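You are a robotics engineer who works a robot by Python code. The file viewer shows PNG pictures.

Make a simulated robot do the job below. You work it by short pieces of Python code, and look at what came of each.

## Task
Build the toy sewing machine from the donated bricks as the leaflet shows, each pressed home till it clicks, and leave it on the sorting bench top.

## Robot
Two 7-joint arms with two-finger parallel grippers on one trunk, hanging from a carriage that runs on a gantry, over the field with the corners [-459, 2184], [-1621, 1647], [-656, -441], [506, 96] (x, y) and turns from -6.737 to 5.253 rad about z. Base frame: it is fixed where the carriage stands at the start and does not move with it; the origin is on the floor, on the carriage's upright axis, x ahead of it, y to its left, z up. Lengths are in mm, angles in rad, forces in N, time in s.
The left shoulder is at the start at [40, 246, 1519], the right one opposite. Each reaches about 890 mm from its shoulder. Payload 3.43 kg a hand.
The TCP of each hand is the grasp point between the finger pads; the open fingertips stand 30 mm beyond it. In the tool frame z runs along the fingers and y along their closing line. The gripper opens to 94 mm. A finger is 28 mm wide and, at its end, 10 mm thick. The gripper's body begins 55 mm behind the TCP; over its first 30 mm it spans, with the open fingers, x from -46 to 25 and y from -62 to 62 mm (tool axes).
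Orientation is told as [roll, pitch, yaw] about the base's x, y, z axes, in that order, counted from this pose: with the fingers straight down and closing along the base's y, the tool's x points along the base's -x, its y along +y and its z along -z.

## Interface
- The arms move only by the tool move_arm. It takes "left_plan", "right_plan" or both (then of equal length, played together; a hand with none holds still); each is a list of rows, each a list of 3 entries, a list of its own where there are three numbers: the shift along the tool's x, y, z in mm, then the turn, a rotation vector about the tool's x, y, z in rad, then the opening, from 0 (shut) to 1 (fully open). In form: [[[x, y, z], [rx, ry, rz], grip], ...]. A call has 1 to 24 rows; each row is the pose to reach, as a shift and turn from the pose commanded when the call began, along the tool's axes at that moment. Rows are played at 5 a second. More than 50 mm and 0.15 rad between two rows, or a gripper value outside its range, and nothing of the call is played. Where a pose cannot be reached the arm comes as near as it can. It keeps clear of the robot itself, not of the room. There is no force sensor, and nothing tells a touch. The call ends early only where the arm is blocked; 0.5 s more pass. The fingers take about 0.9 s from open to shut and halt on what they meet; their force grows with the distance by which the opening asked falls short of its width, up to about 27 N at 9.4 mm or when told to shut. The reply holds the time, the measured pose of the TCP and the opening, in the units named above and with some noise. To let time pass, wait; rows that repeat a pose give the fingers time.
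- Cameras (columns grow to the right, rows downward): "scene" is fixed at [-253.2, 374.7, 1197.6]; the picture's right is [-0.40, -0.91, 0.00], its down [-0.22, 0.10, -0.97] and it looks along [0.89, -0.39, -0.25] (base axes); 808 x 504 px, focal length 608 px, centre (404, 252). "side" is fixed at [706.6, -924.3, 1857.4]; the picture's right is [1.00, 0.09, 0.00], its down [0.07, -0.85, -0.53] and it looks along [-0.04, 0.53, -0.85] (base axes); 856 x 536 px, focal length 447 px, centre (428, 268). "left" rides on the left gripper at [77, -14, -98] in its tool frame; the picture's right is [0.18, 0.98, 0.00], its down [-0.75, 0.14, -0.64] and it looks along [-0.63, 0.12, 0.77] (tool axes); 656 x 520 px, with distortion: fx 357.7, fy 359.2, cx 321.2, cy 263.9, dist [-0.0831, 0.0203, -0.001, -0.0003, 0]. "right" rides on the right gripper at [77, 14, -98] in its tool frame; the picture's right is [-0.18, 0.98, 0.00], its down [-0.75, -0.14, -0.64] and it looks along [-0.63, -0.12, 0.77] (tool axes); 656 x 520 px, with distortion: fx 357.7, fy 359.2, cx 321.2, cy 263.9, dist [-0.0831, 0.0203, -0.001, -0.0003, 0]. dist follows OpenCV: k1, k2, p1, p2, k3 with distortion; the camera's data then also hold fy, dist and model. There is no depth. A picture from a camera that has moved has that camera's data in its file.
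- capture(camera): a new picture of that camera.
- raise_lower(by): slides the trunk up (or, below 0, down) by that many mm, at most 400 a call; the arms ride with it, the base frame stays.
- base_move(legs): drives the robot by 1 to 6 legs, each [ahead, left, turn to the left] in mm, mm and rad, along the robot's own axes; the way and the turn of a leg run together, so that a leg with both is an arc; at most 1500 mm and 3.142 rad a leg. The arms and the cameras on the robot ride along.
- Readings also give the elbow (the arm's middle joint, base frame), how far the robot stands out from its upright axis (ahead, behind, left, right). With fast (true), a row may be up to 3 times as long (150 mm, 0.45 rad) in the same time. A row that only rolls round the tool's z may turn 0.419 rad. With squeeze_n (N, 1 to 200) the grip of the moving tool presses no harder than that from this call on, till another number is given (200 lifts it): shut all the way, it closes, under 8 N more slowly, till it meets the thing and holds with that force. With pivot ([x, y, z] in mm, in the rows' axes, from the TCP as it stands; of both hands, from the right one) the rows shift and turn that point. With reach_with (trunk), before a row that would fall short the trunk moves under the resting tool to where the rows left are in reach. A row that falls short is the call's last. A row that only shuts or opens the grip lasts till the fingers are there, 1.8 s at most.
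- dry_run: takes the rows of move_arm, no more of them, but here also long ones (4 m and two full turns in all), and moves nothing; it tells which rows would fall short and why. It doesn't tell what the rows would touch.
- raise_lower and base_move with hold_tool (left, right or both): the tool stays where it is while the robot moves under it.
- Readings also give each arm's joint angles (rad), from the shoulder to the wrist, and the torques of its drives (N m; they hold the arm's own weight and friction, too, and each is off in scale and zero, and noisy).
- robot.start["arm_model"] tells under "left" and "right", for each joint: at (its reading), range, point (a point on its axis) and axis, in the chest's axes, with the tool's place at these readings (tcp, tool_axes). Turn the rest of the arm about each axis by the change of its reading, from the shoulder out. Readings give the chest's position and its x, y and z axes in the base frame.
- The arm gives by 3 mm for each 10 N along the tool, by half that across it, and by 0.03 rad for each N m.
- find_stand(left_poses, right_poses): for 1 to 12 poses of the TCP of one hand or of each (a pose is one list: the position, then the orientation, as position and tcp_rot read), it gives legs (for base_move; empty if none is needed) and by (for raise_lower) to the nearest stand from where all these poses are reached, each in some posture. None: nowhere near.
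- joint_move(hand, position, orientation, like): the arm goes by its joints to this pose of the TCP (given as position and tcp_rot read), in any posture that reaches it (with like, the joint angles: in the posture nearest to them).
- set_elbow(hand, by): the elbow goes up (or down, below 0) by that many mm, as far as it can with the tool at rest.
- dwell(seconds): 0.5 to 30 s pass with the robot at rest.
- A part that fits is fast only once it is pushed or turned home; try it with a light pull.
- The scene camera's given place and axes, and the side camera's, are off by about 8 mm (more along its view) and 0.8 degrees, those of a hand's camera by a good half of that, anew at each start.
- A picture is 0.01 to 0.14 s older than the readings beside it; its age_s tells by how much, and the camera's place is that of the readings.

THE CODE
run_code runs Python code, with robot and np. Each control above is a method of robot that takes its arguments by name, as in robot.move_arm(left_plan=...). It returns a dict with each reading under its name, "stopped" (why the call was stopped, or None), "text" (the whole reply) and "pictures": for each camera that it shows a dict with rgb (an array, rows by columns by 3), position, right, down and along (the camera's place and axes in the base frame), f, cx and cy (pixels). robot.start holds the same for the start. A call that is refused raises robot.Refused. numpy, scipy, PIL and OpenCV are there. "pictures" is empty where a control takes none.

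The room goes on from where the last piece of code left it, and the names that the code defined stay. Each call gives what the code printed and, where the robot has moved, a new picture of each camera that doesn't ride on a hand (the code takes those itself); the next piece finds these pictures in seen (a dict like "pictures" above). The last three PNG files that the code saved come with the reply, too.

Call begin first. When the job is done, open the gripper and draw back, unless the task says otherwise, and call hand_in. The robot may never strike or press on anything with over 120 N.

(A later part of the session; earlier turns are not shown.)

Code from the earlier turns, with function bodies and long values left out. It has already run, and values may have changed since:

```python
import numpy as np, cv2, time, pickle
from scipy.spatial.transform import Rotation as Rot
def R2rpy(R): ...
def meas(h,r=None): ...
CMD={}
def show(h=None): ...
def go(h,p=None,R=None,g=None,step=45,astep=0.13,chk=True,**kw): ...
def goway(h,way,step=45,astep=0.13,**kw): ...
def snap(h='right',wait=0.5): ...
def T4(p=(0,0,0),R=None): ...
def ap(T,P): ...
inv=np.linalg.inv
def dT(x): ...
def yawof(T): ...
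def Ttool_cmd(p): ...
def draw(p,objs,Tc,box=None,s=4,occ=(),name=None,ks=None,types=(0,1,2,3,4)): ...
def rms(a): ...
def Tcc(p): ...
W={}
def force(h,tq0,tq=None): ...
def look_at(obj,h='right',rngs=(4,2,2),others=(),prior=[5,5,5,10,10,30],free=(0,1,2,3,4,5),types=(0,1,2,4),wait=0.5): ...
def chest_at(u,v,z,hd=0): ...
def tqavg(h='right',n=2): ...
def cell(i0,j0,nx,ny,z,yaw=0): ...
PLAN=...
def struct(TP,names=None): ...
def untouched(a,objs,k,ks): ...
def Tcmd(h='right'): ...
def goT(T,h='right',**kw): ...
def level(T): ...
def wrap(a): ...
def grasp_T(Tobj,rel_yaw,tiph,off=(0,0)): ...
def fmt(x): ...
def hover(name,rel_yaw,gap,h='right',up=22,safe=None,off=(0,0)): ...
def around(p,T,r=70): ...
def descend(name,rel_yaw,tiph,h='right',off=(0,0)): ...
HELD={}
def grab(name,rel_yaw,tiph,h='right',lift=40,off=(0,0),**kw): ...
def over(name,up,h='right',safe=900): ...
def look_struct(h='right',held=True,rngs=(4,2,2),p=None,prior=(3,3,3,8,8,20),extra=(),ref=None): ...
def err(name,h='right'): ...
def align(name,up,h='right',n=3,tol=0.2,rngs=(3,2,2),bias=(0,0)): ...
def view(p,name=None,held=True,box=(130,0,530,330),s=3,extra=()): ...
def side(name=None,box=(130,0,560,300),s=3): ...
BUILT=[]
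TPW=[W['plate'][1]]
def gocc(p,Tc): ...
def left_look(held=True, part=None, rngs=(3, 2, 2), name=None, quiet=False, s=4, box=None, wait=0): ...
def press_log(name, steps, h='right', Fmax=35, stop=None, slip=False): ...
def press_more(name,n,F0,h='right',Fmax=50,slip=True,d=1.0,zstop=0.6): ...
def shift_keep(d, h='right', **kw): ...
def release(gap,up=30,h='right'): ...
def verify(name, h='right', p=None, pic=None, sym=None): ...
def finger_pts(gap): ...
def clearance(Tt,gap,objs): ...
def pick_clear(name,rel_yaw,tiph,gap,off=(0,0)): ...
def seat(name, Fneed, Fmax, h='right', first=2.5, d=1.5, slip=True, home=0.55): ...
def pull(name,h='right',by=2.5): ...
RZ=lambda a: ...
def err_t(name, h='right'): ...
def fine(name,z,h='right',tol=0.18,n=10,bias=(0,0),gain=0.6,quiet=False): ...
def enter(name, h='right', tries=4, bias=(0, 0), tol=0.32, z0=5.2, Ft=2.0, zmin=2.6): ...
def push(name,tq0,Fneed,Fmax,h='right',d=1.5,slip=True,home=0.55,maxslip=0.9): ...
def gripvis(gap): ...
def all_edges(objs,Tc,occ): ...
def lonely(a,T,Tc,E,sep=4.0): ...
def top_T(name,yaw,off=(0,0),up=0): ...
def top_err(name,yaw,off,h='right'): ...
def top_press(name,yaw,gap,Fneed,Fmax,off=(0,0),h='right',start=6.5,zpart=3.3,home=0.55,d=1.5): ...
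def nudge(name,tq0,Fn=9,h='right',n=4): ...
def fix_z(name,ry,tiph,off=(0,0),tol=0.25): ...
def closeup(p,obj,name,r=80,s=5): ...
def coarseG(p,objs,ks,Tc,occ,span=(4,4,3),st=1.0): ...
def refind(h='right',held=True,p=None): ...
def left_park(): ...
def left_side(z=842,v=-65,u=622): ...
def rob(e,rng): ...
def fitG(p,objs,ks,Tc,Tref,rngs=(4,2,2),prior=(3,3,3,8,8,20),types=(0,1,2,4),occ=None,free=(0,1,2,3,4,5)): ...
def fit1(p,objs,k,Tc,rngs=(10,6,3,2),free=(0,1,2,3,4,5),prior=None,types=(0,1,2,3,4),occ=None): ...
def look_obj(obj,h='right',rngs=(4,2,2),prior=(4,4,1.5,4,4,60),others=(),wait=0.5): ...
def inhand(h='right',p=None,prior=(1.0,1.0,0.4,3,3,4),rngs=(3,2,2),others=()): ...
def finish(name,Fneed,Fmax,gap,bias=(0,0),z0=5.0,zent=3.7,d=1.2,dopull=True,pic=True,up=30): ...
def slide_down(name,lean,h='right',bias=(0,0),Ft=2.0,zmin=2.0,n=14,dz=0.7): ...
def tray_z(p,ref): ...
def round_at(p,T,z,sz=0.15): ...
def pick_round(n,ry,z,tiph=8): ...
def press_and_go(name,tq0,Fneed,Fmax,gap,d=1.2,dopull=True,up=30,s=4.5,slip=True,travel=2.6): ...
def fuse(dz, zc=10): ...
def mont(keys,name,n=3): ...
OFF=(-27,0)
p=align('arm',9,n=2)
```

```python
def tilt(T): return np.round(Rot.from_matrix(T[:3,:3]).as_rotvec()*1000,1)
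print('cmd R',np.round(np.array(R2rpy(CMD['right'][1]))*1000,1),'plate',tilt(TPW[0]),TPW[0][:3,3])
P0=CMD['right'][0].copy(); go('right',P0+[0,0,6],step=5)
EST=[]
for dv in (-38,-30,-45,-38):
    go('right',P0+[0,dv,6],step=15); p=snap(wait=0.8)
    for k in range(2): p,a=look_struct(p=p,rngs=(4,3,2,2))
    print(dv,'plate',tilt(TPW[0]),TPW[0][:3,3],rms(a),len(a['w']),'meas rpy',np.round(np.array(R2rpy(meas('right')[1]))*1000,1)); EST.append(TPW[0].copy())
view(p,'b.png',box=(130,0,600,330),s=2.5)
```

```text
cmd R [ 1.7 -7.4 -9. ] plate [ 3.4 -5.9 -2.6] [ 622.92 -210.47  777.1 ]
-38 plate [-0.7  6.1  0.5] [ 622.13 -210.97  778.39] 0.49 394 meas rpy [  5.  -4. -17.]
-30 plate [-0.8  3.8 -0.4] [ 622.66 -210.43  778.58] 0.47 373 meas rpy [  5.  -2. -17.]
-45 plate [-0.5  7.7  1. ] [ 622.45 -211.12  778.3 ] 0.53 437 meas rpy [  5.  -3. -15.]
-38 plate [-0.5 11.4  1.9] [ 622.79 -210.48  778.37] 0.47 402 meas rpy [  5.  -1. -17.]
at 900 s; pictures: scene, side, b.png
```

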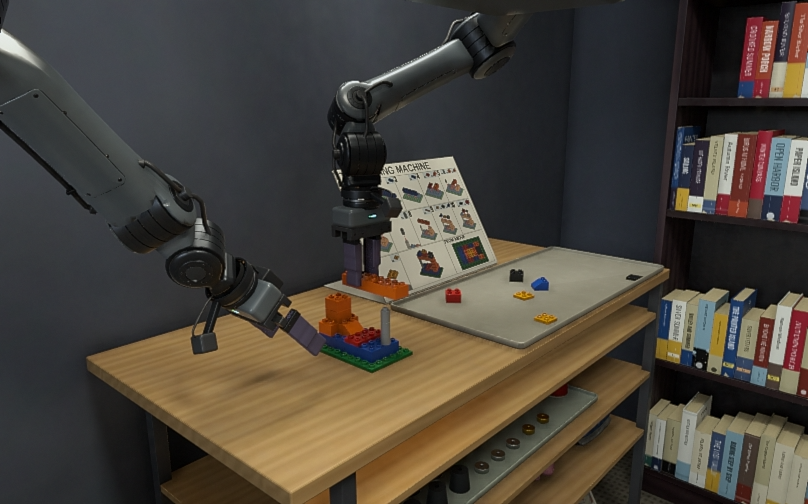

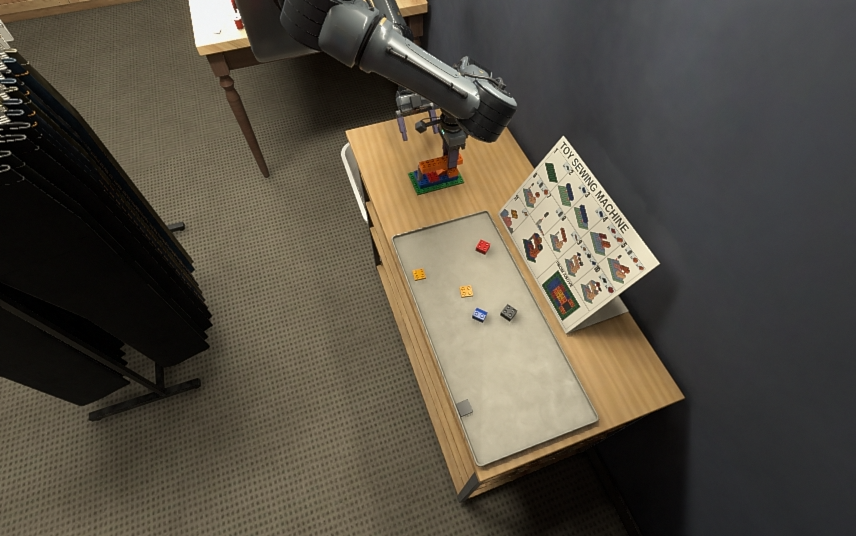

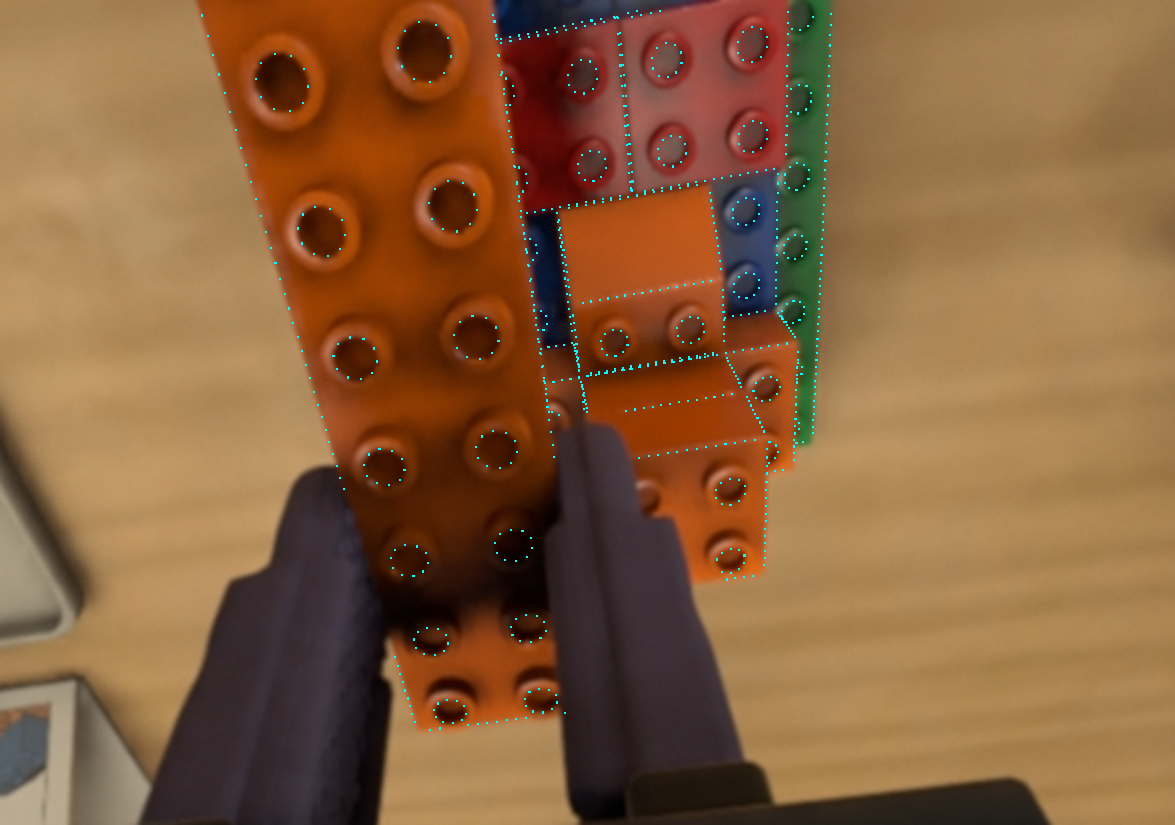

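```python
src='''
TILT=[np.array([0.3,-2.0])]
def anchor(T,c=(10,20,25)):
    # same yaw and same place of the point c, tilt as the reference
    R=Rot.from_rotvec(np.r_[TILT[0],0]/1000).as_matrix()@Rot.from_euler('z',yawof(T)).as_matrix()
    return T4(ap(T,[c])[0]-R@np.array(c,float),R)
def two(name,wait=0.5,rngs=(3,2),pic=None):
    p=snap('right',wait); TPW[0]=anchor(TPW[0])
    p,a=look_struct(p=p,rngs=rngs,prior=(3,3,3,0.8,0.8,20))
    S=HELD.get('sym',np.eye(4)); Tp=inv(TPW[0])@Tcmd()@HELD['M']@inv(S); er=err_t(name)
    rv=Rot.from_matrix(Tp[:3,:3]@PLAN[name][1][:3,:3].T).as_rotvec()*1000; d=Tp[:3,3]-PLAN[name][1][:3,3]
    pl,o=left_look(rngs=(3,2),quiet=True,name=pic,s=4.5)
    e=np.array([d[0]+o[0],er[1],d[2]+o[2]-0.25,rv[0],rv[1]+o[4],rv[2]])
    return e,p,er
def corr(name,d,step=5):
    # move the held part by d (mm, mrad) about its origin, along the plate's axes
    Tp=Tcmd()@HELD['M']; Tr=T4(Tp[:3,3],TPW[0][:3,:3]); goT(Tr@dT(np.array(d,float))@inv(Tr)@Tcmd(),step=step,chk=False)
'''
open('work11.py','w').write(src); exec(src)
go('right',P0+[0,0,6],step=15); go('right',P0,step=4)
for i in range(3):
    e,p,er=two('arm',rngs=(4,3,2)); print(fmt(e),er,tilt(TPW[0]),np.round(np.array(R2rpy(meas('right')[1]))*1000,1))
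```

```text
[-0.20 -0.87 9.34 | -1 0 -7] [-0.47 -0.87  9.34] [ 1.1 -2.1 -2.7] [  5.  -3. -15.]
[-0.21 -0.94 9.36 | -1 0 -7] [-0.41 -0.94  9.2 ] [ 1.1 -2.1 -3.1] [  5.  -1. -17.]
[-0.23 -0.94 9.34 | -1 0 -7] [-0.4  -0.94  9.21] [ 1.1 -2.1 -2.9] [  5.  -3. -15.]
at 903 s; pictures: scene, side
```

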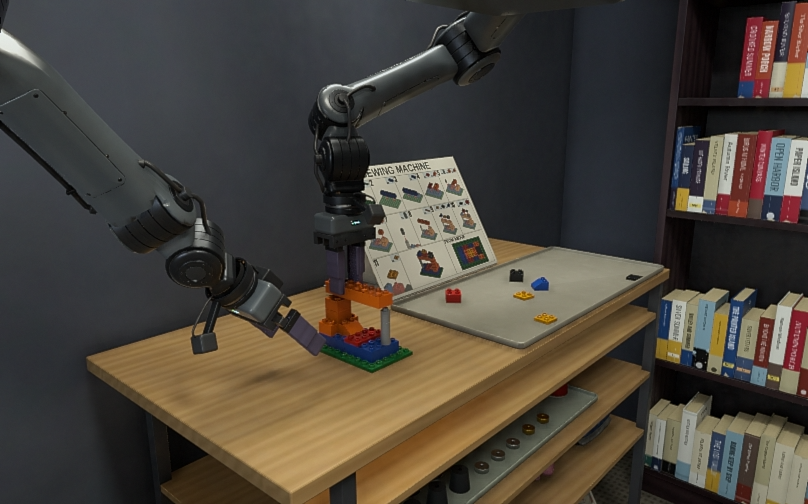

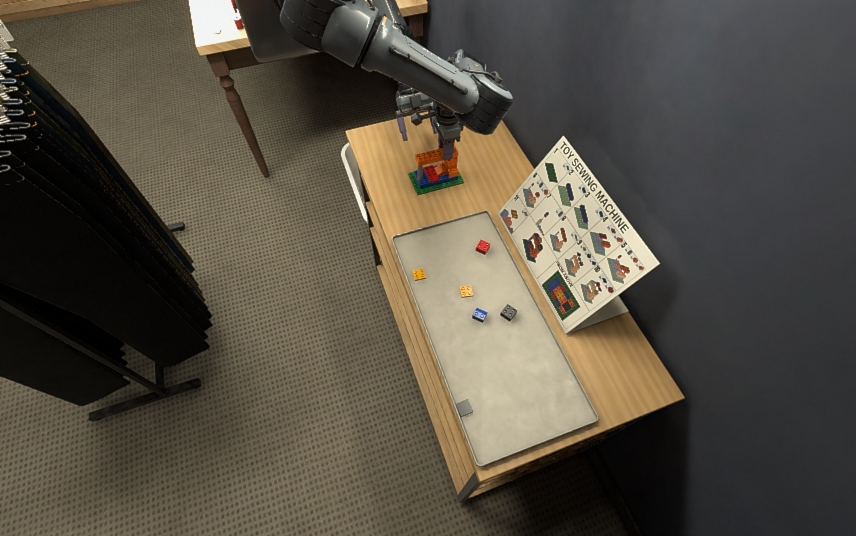

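```python
def fine2(name,z,n=8,tol=0.2,atol=2.5,gain=0.6,bias=(0,0)):
    for i in range(n+1):
        e,p,er=two(name); print('  ',fmt(e)); e=e-[bias[0],bias[1],z,0,0,0]
        if (np.abs(e[:2]).max()<tol and abs(e[2])<0.6 and abs(e[5])<atol) or i==n: break
        d=-e*gain; d[:2]*=np.abs(e[:2])>0.08; d[2]=-e[2]*(abs(e[2])>0.4); d[3:5]*=np.abs(e[3:5])>3; d[5]*=abs(e[5])>1.5
        corr(name,d)
    return e,p
e,p=fine2('arm',5.6)
e,p,er=two('arm',pic='a.png'); print(fmt(e),er); view(p,'b.png')
```

```text
[-0.20 -0.90 9.35 | -1 -0 -7]
   [-0.95 -0.04 5.06 | -1 -1 2]
   [-0.11 0.66 5.97 | -1 -0 0]
   [0.59 -0.11 5.89 | -1 -0 1]
   [-0.91 -0.10 5.82 | -1 -0 1]
   [-0.04 0.62 5.77 | -1 0 0]
   [-0.11 0.56 5.73 | -1 -0 0]
   [0.63 -0.24 5.66 | -1 -0 2]
   [-0.20 -1.01 5.56 | -1 -0 3]
[-0.18 -0.97 5.56 | -1 -0 3] [-0.35 -0.97  5.45]
at 911 s; pictures: scene, side, a.png, b.png
```

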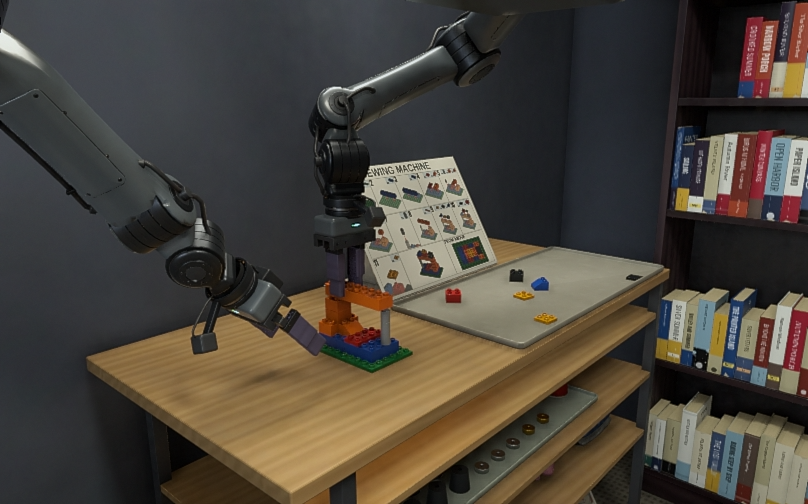

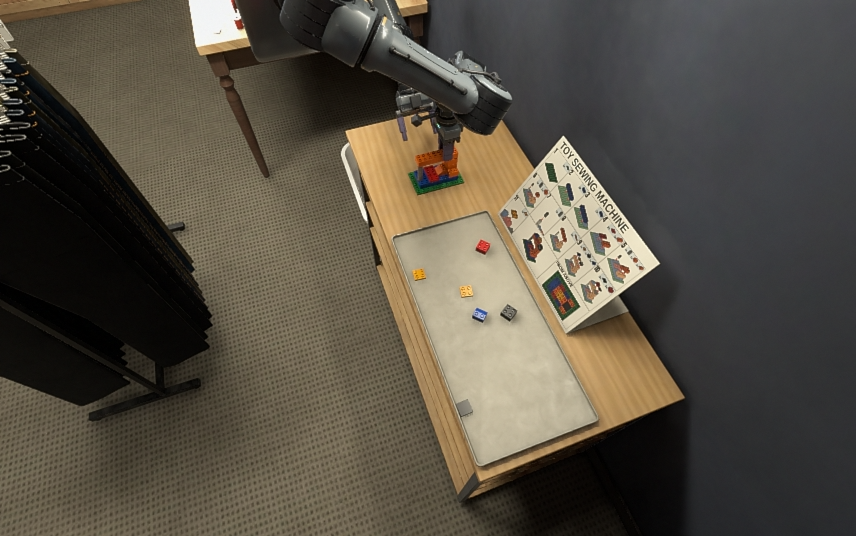

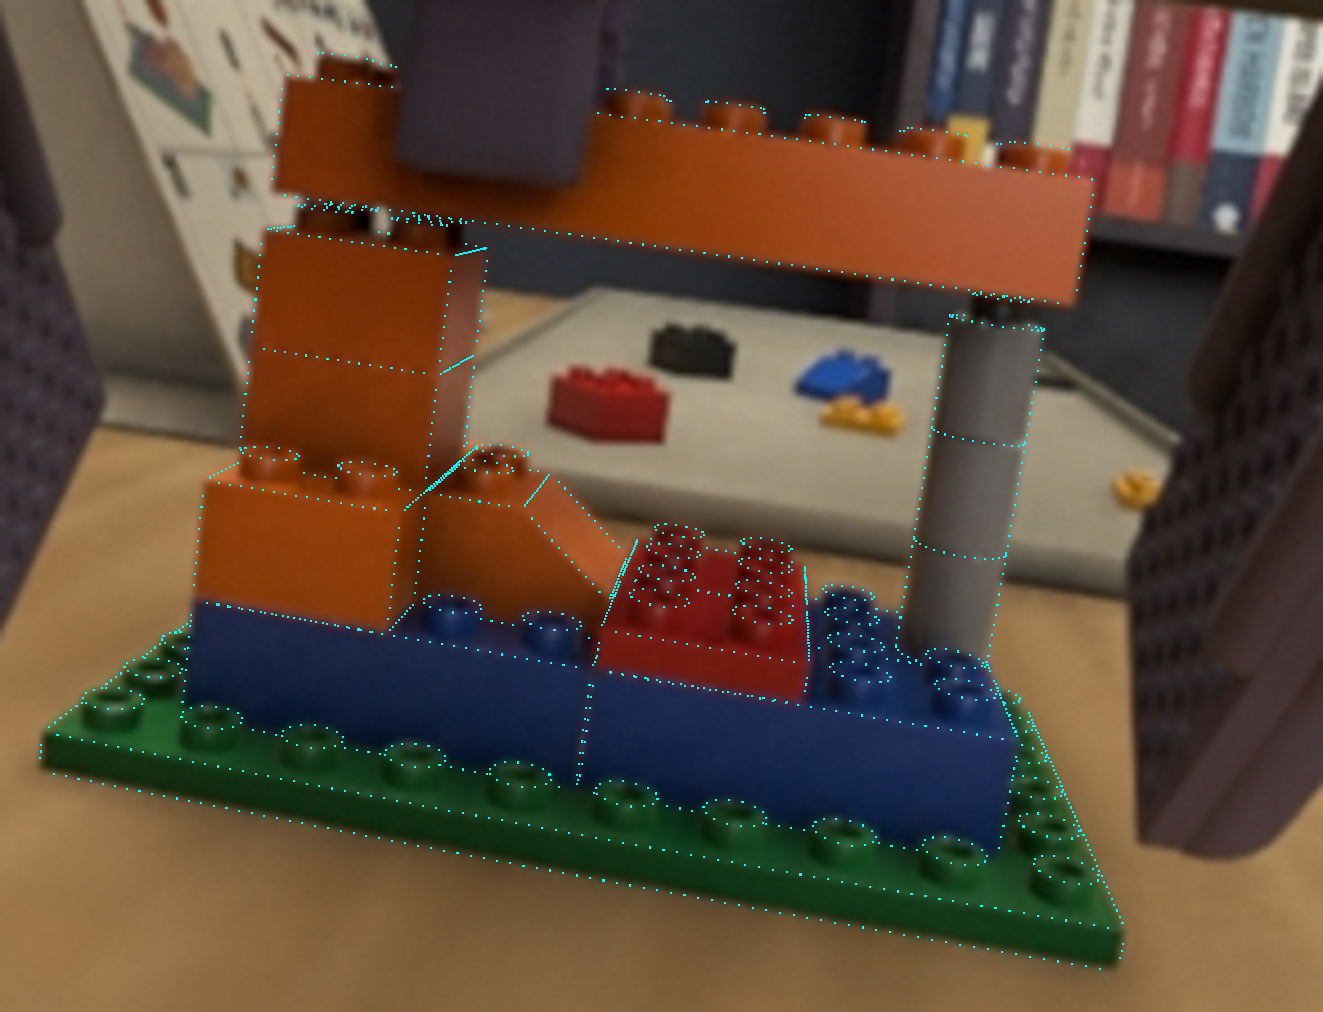

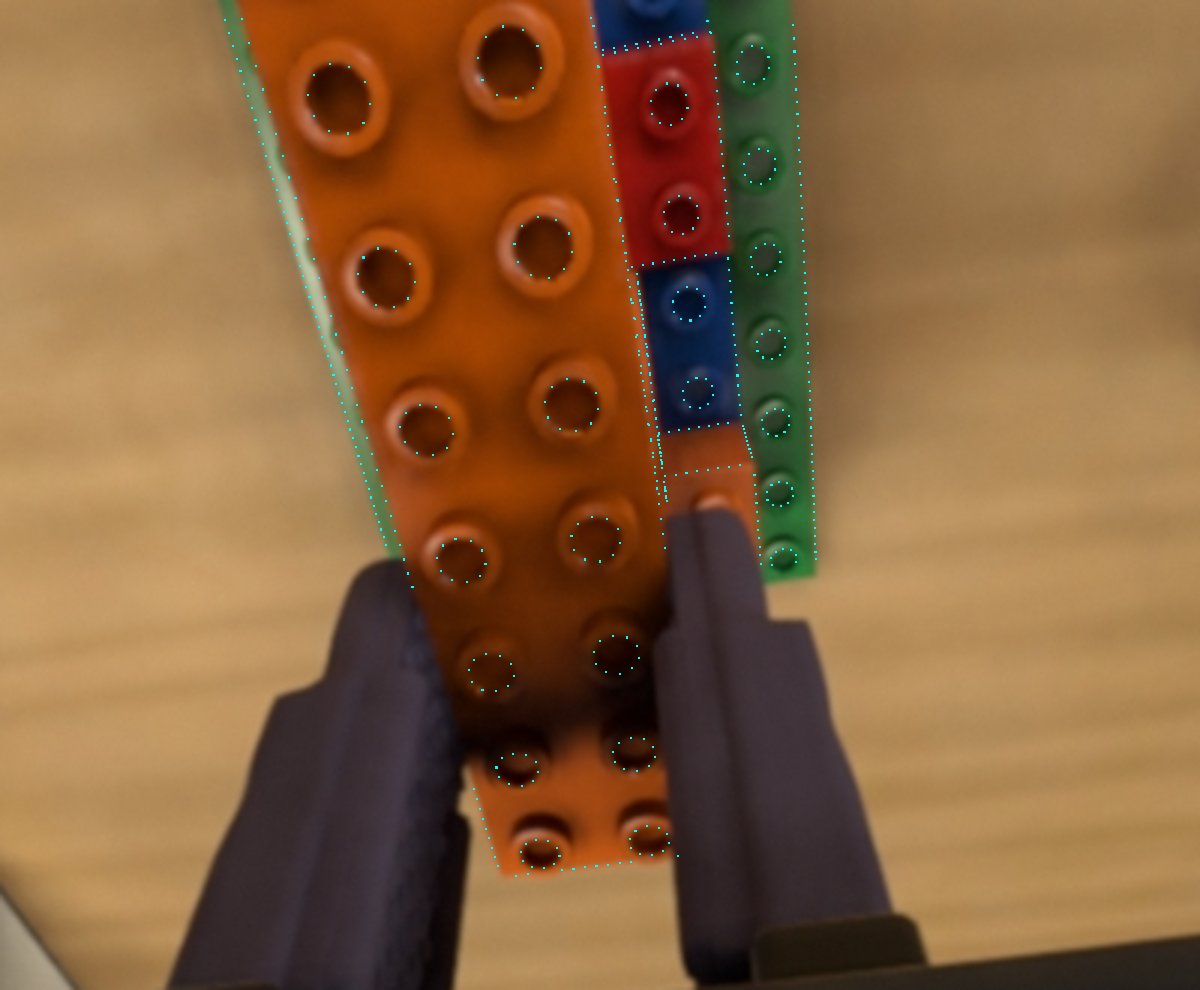

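```python
def enter2(name,tries=5,bias=(0,0),z0=5.3,Ft=2.0,zmin=2.3,zent=3.6,gain=0.45):
    b=np.array([bias[0],bias[1],0,0,0,0.])
    for t in range(tries):
        e,p,er=two(name); e=e-b
        if abs(e[2]-z0)>0.5: corr(name,[-0.3*e[0],-0.3*e[1],z0-e[2],0,0,-0.5*e[5]]); e,p,er=two(name); e=e-b
        tq0=tqavg('right',2); log=[]
        for i in range(10):
            c=-gain*e*(np.abs(e)>0.12)*(e[2]>4.2); c[2]=-0.5; c[3:5]=0; c[5]*=abs(e[5])>2
            corr(name,c); e,p,er=two(name); e=e-b; F=force('right',tq0); log.append('(%.2f %.2f %.2f y%.0f F%.1f)'%(e[0],e[1],e[2],e[5],F[2]))
            if F[2]>Ft or e[2]<zmin: break
        print(' down',' '.join(log))
        if e[2]<zent: return tq0,F,e
        shift_keep([0,0,max(F[2],0)/3.4]); go('right',CMD['right'][0]+[0,0,1.2],None,chk=False)
    return None,None,e
tq0,F,e=enter2('arm',tries=3)
e,p,er=two('arm',pic='a.png'); print(fmt(e),er,F)
```

```text
down (-0.07 0.03 5.46 y-8 F0.2) (-0.04 -0.23 4.35 y2 F-0.0) (0.01 -0.25 4.38 y3 F-0.1) (0.20 0.16 3.57 y-1 F-0.4) (0.22 0.15 3.56 y-1 F-0.5) (0.21 0.17 3.43 y-1 F2.9)
[0.21 0.17 3.45 | -1 -0 -1] [-0.07  0.17  3.25] [-0.39 -0.08  2.92]
at 919 s; pictures: scene, side, a.png
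```

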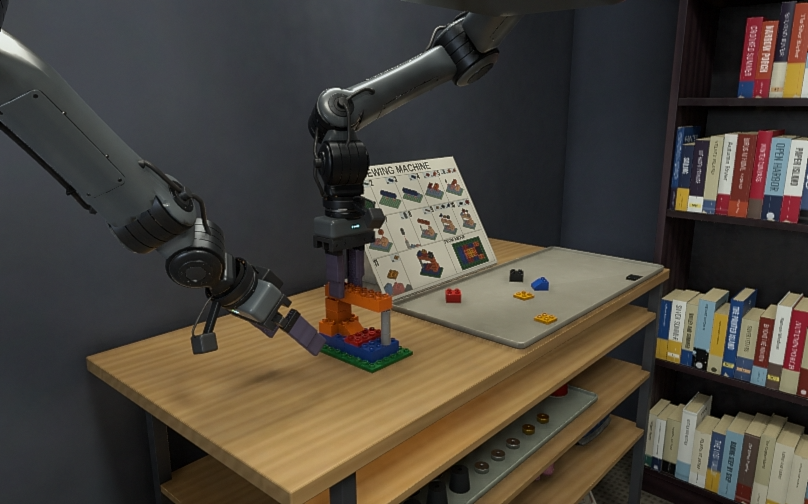

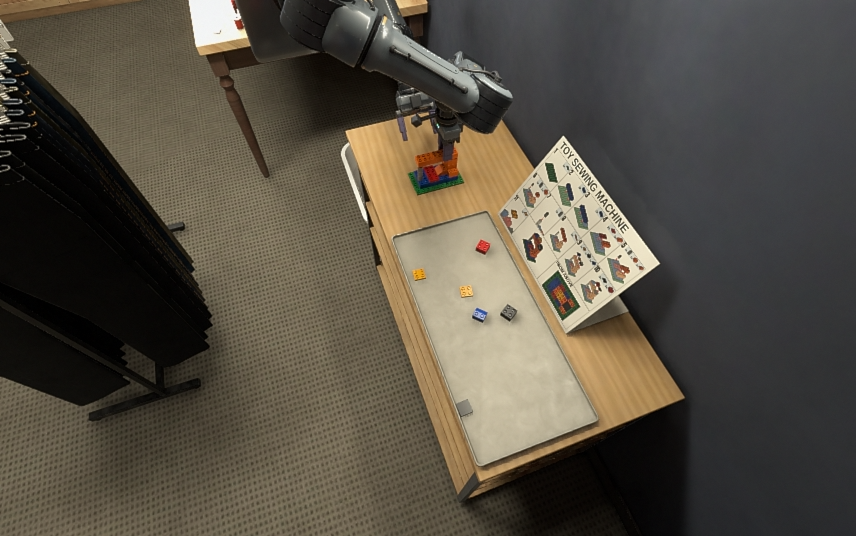

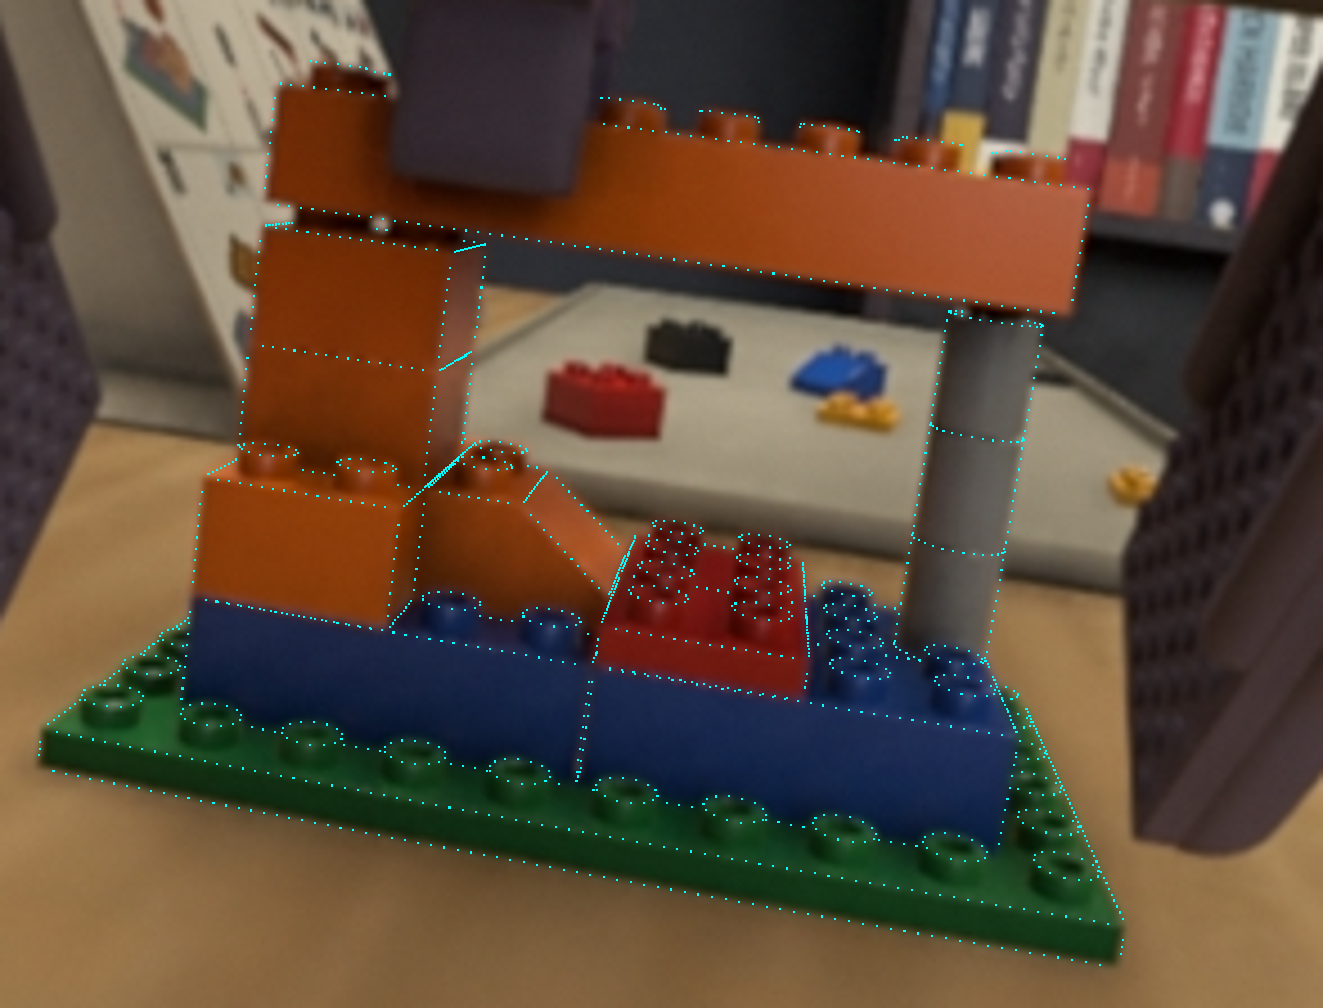

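```python
def push2(name,tq0,Fneed,Fmax,d=1.0,home=0.5,n=25):
    nz=np.array([0,0,1.]); F=force('right',tq0); z0=TPW[0][2,3]+max(F[2],0)/3.4; ok=False
    for i in range(n):
        go('right',CMD['right'][0]-nz*d,None,chk=False)
        e,p,er=two(name,rngs=(6,3,2)); F=force('right',tq0); over_=z0-TPW[0][2,3]
        print('  ',fmt(e),'right z %.2f F %.1f give %.1f'%(er[2],F[2],over_))
        if e[2]<home and F[2]>=Fneed: ok=True; break
        if F[2]>Fmax or over_*3.3>Fmax+8 or abs(e[4])>25: break
    shift_keep([0,0,max(0,over_-0.3)],step=4); e,p,er=two(name,rngs=(4,3,2),pic='a.png'); print('  unloaded',fmt(e),er,'F',np.round(force('right',tq0),1),'HOME' if ok else 'NOT HOME')
    return ok
ok=push2('arm',tq0,27,30)
```

```text
[0.22 0.16 3.24 | -1 0 -1] right z 3.07 F 7.0 give 1.9
   [0.23 0.15 3.26 | -1 -0 -1] right z 3.10 F 6.9 give 2.9
   [0.21 0.14 3.07 | -1 0 -1] right z 2.93 F 10.6 give 3.8
   [0.24 0.13 2.89 | -1 0 -1] right z 2.75 F 13.6 give 4.6
   [0.25 0.12 1.96 | -1 -0 -1] right z 1.85 F 14.0 give 4.7
   [0.24 0.11 0.86 | -1 0 -1] right z 0.68 F 13.7 give 4.5
   [0.23 0.08 0.13 | -1 1 -0] right z 0.00 F 15.5 give 4.8
   [0.24 0.08 0.14 | -1 1 -1] right z 0.02 F 17.3 give 5.9
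   [0.23 0.09 0.12 | -1 1 -0] right z -0.03 F 21.3 give 6.8
   [0.23 0.09 0.12 | -1 1 -0] right z 0.01 F 24.6 give 7.9
   [0.23 0.09 0.12 | -1 1 -0] right z -0.07 F 28.1 give 8.8
  unloaded [0.22 0.09 0.21 | -1 1 -0] [-0.1   0.09 -0.  ] F [-0.1 -0.2  0.8] HOME
at 930 s; pictures: scene, side, a.png
```

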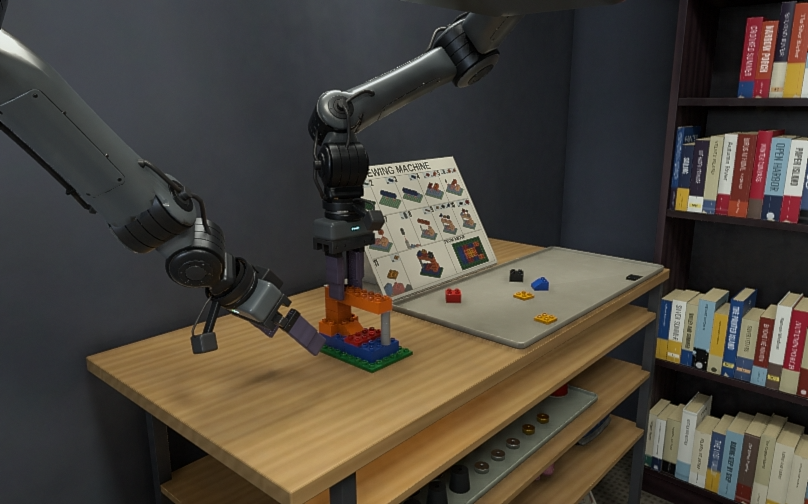

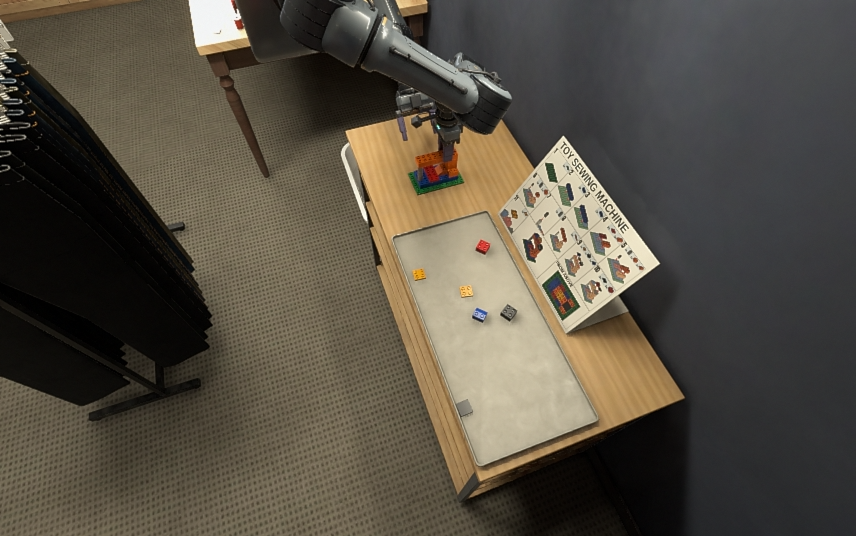

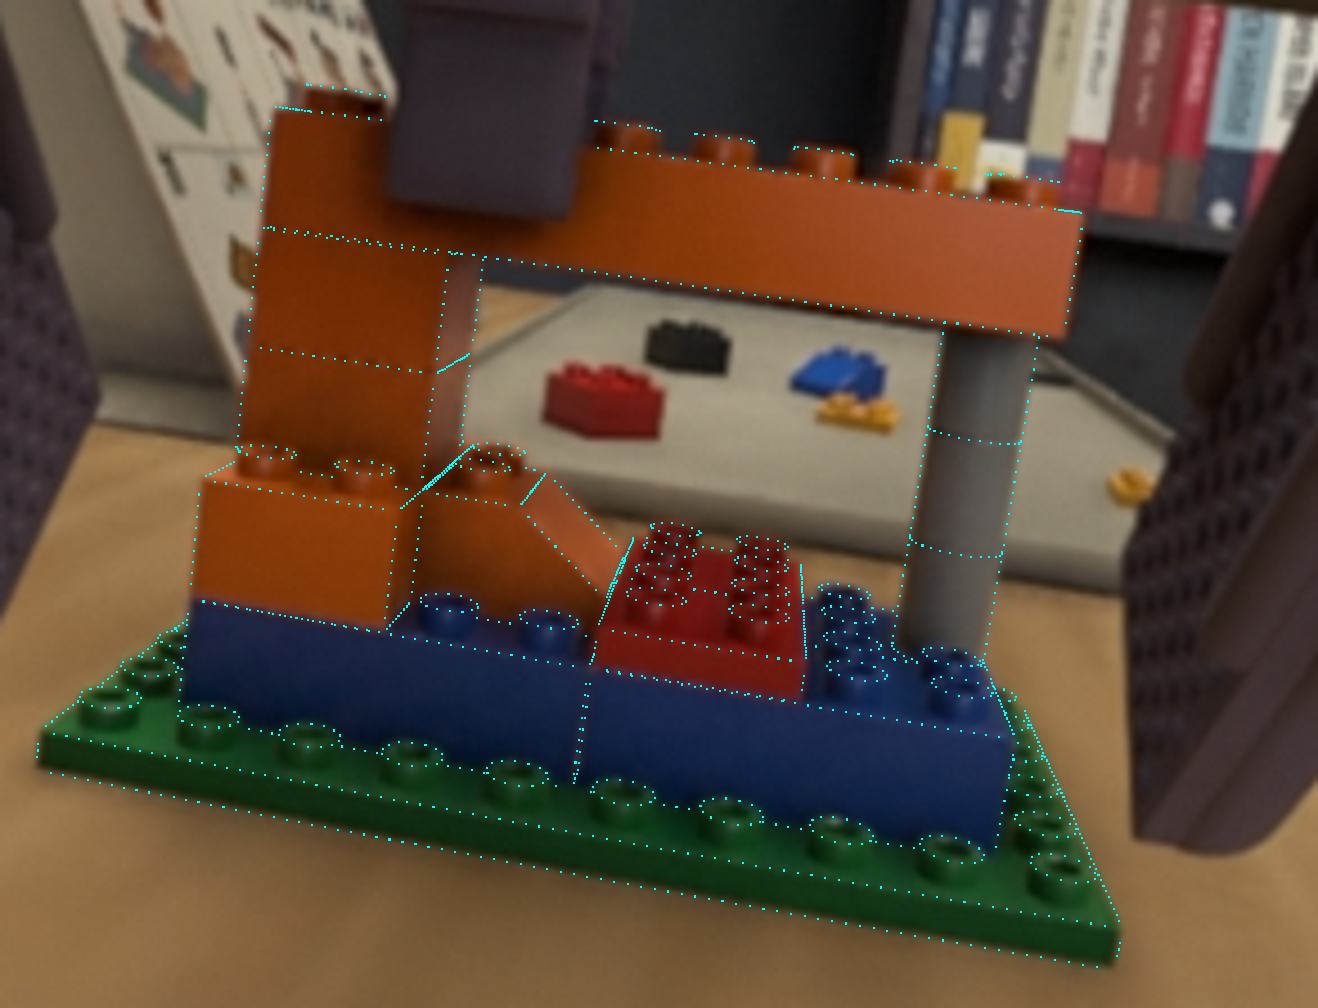

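```python
release(46,up=32); BUILT.append('arm'); p=verify('arm',pic='b.png')
T=top_T('arm',np.pi/2,(-56,-8),22); goway('right',[([CMD['right'][0][0],CMD['right'][0][1],max(T[2,3],CMD['right'][0][2])],None,None),(T[:3,3],T[:3,:3],3/94)],step=25,astep=0.1)
p=refind(held=False); view(p,'c.png',held=False)
ok=top_press('arm',np.pi/2,3,16,20,off=(-56,-8),start=3.0,d=1.0)
pl,o=left_look(held=False,name='a.png',s=4.5,rngs=(4,3,2))
```

```text
verify arm [0.29 -0.00 0.57 | -3 6 1] rms 0.4 362 | rest 0.43 378 plate at [ 623.59 -210.49  777.27] -0.009
 refind [ 0. -1.  1.] rms 0.34 763 [ 622.77 -211.74  778.25] -0.001
 top start (-0.01 0.73 3.76) gap 3.0 rms 0.32
   (-0.02 0.60 2.74) F -2.2 give -0.0 rms 0.3
   (-0.09 0.65 1.68) F -0.9 give -0.1 rms 0.32
   (-0.12 0.68 0.66) F -0.7 give -0.1 rms 0.31
   (-0.13 0.68 -0.31) F 0.4 give -0.1 rms 0.31
   (-0.15 0.71 -0.44) F 3.3 give 0.8 rms 0.33
   (-0.13 0.70 -0.50) F 7.0 give 1.7 rms 0.31
   (0.05 0.61 -0.57) F 11.2 give 2.5 rms 0.32
   (0.03 0.60 -0.59) F 14.1 give 3.5 rms 0.31
   (0.01 0.59 -0.64) F 18.4 give 4.4 rms 0.31
  HOME
at 951 s; pictures: scene, side, b.png, c.png, a.png
```

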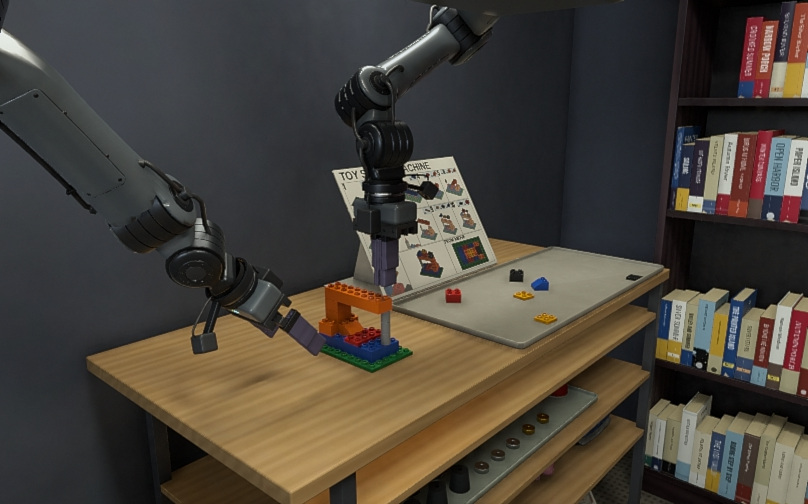

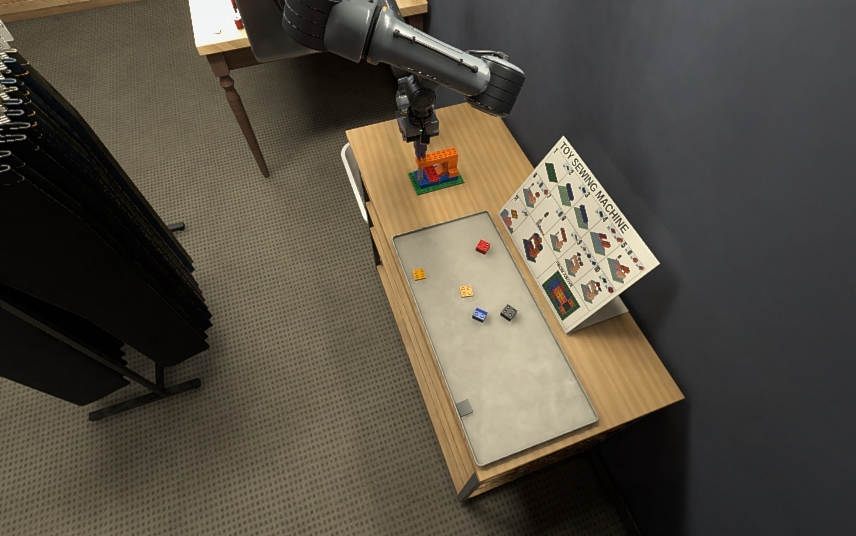

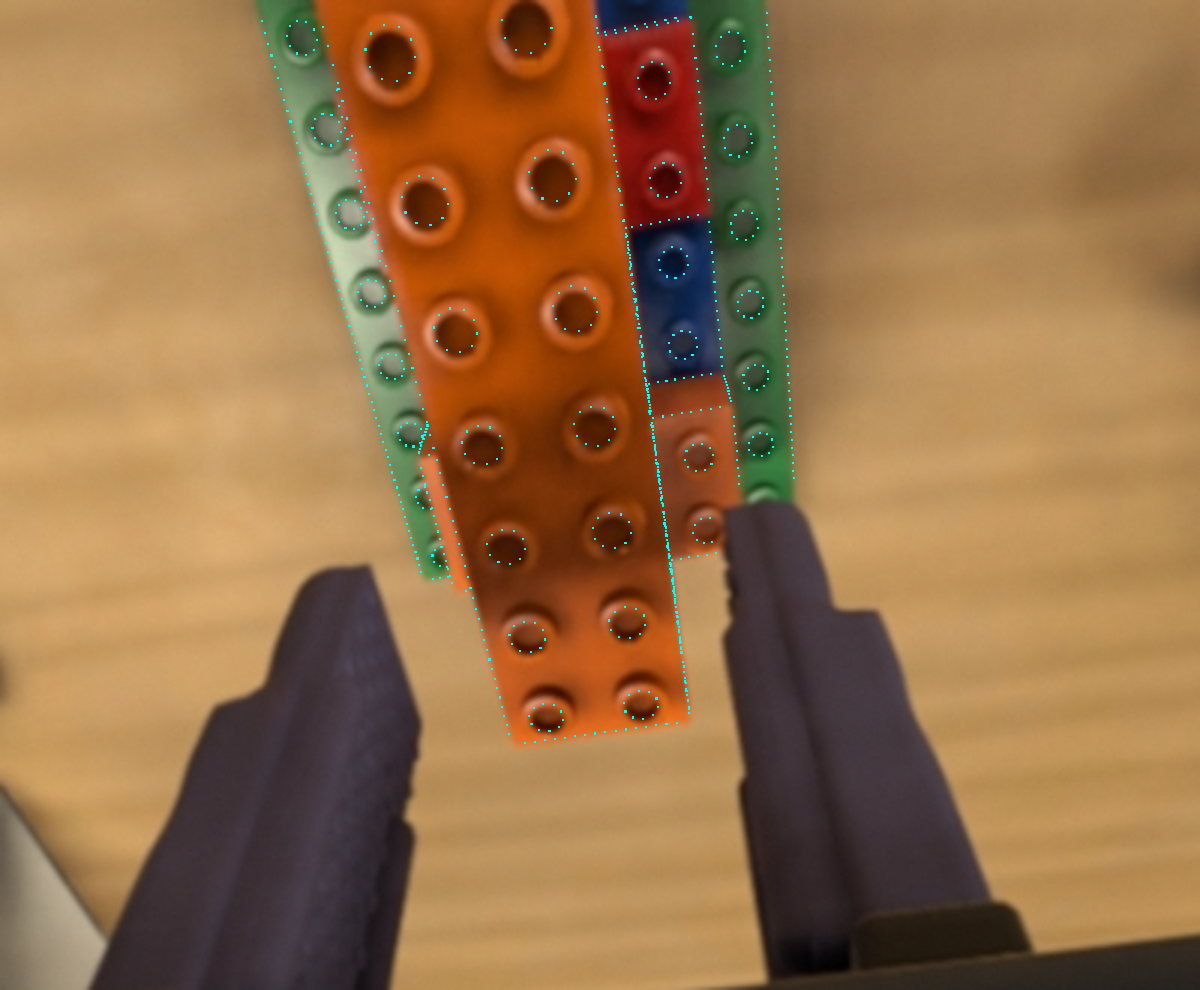

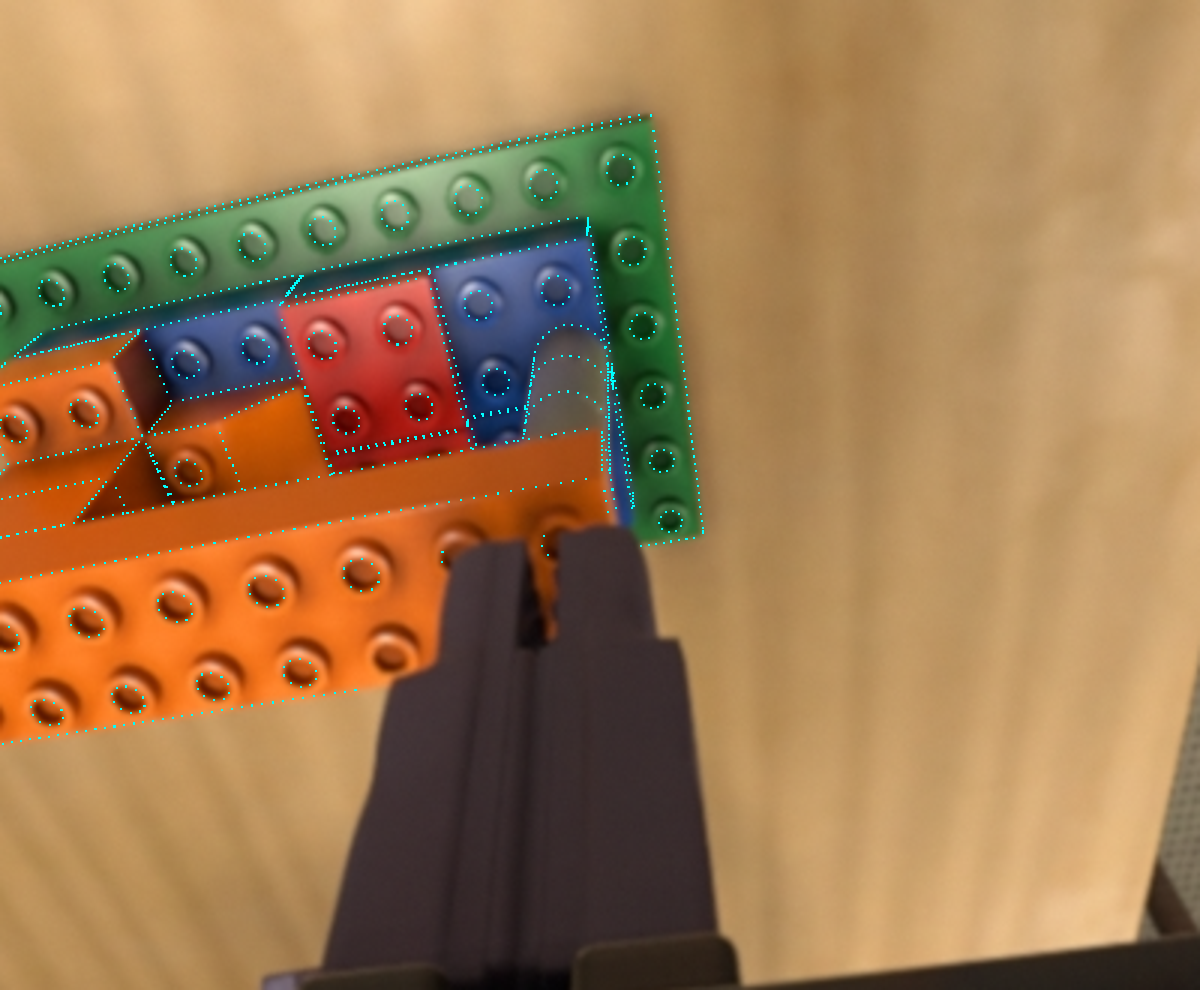

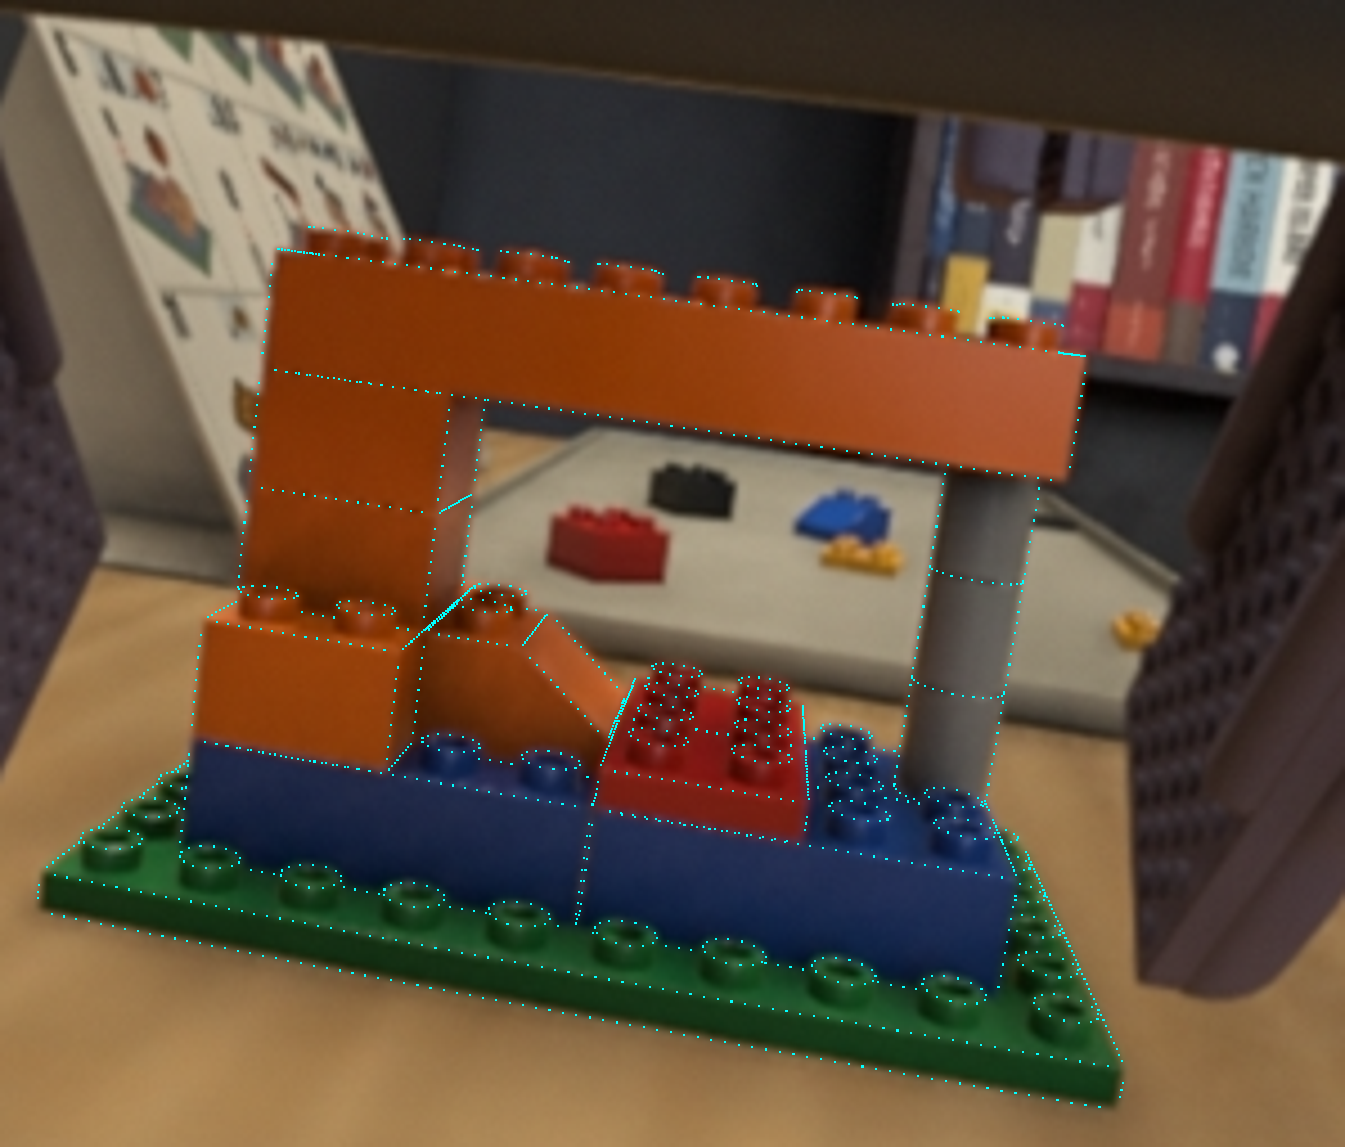

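```python
print(W['yelA'][0],W['yelB'][0],W['tile'][0],W['redB'][0],W['blk'][0],W['bluS'][0])
print(pick_clear('yelB',np.pi/2,7,36))
p=hover('yelB',np.pi/2,36,safe=965); closeup(p,W['yelB'],'c.png')
go('left',[622,-55,892],step=15); refind('left'); pl,o=left_look(held=False,name='a.png',s=4,rngs=(4,3,2))
```

```text
('plate', 2, 2) ('plate', 2, 2) ('tile', 2, 2) ('brick', 2, 2) ('brick', 2, 2) ('slope', 2, 2)
(1.37, [(39.4, 'bluS'), (79.9, 'blk'), (79.9, 'yelA')])
hover yelB [ 557.12 -631.06  782.96] -0.197 moved [2.02 -2.62 1.46 | -3 1 3] rms 0.35 112
at 957 s; pictures: scene, side, c.png, a.png
```

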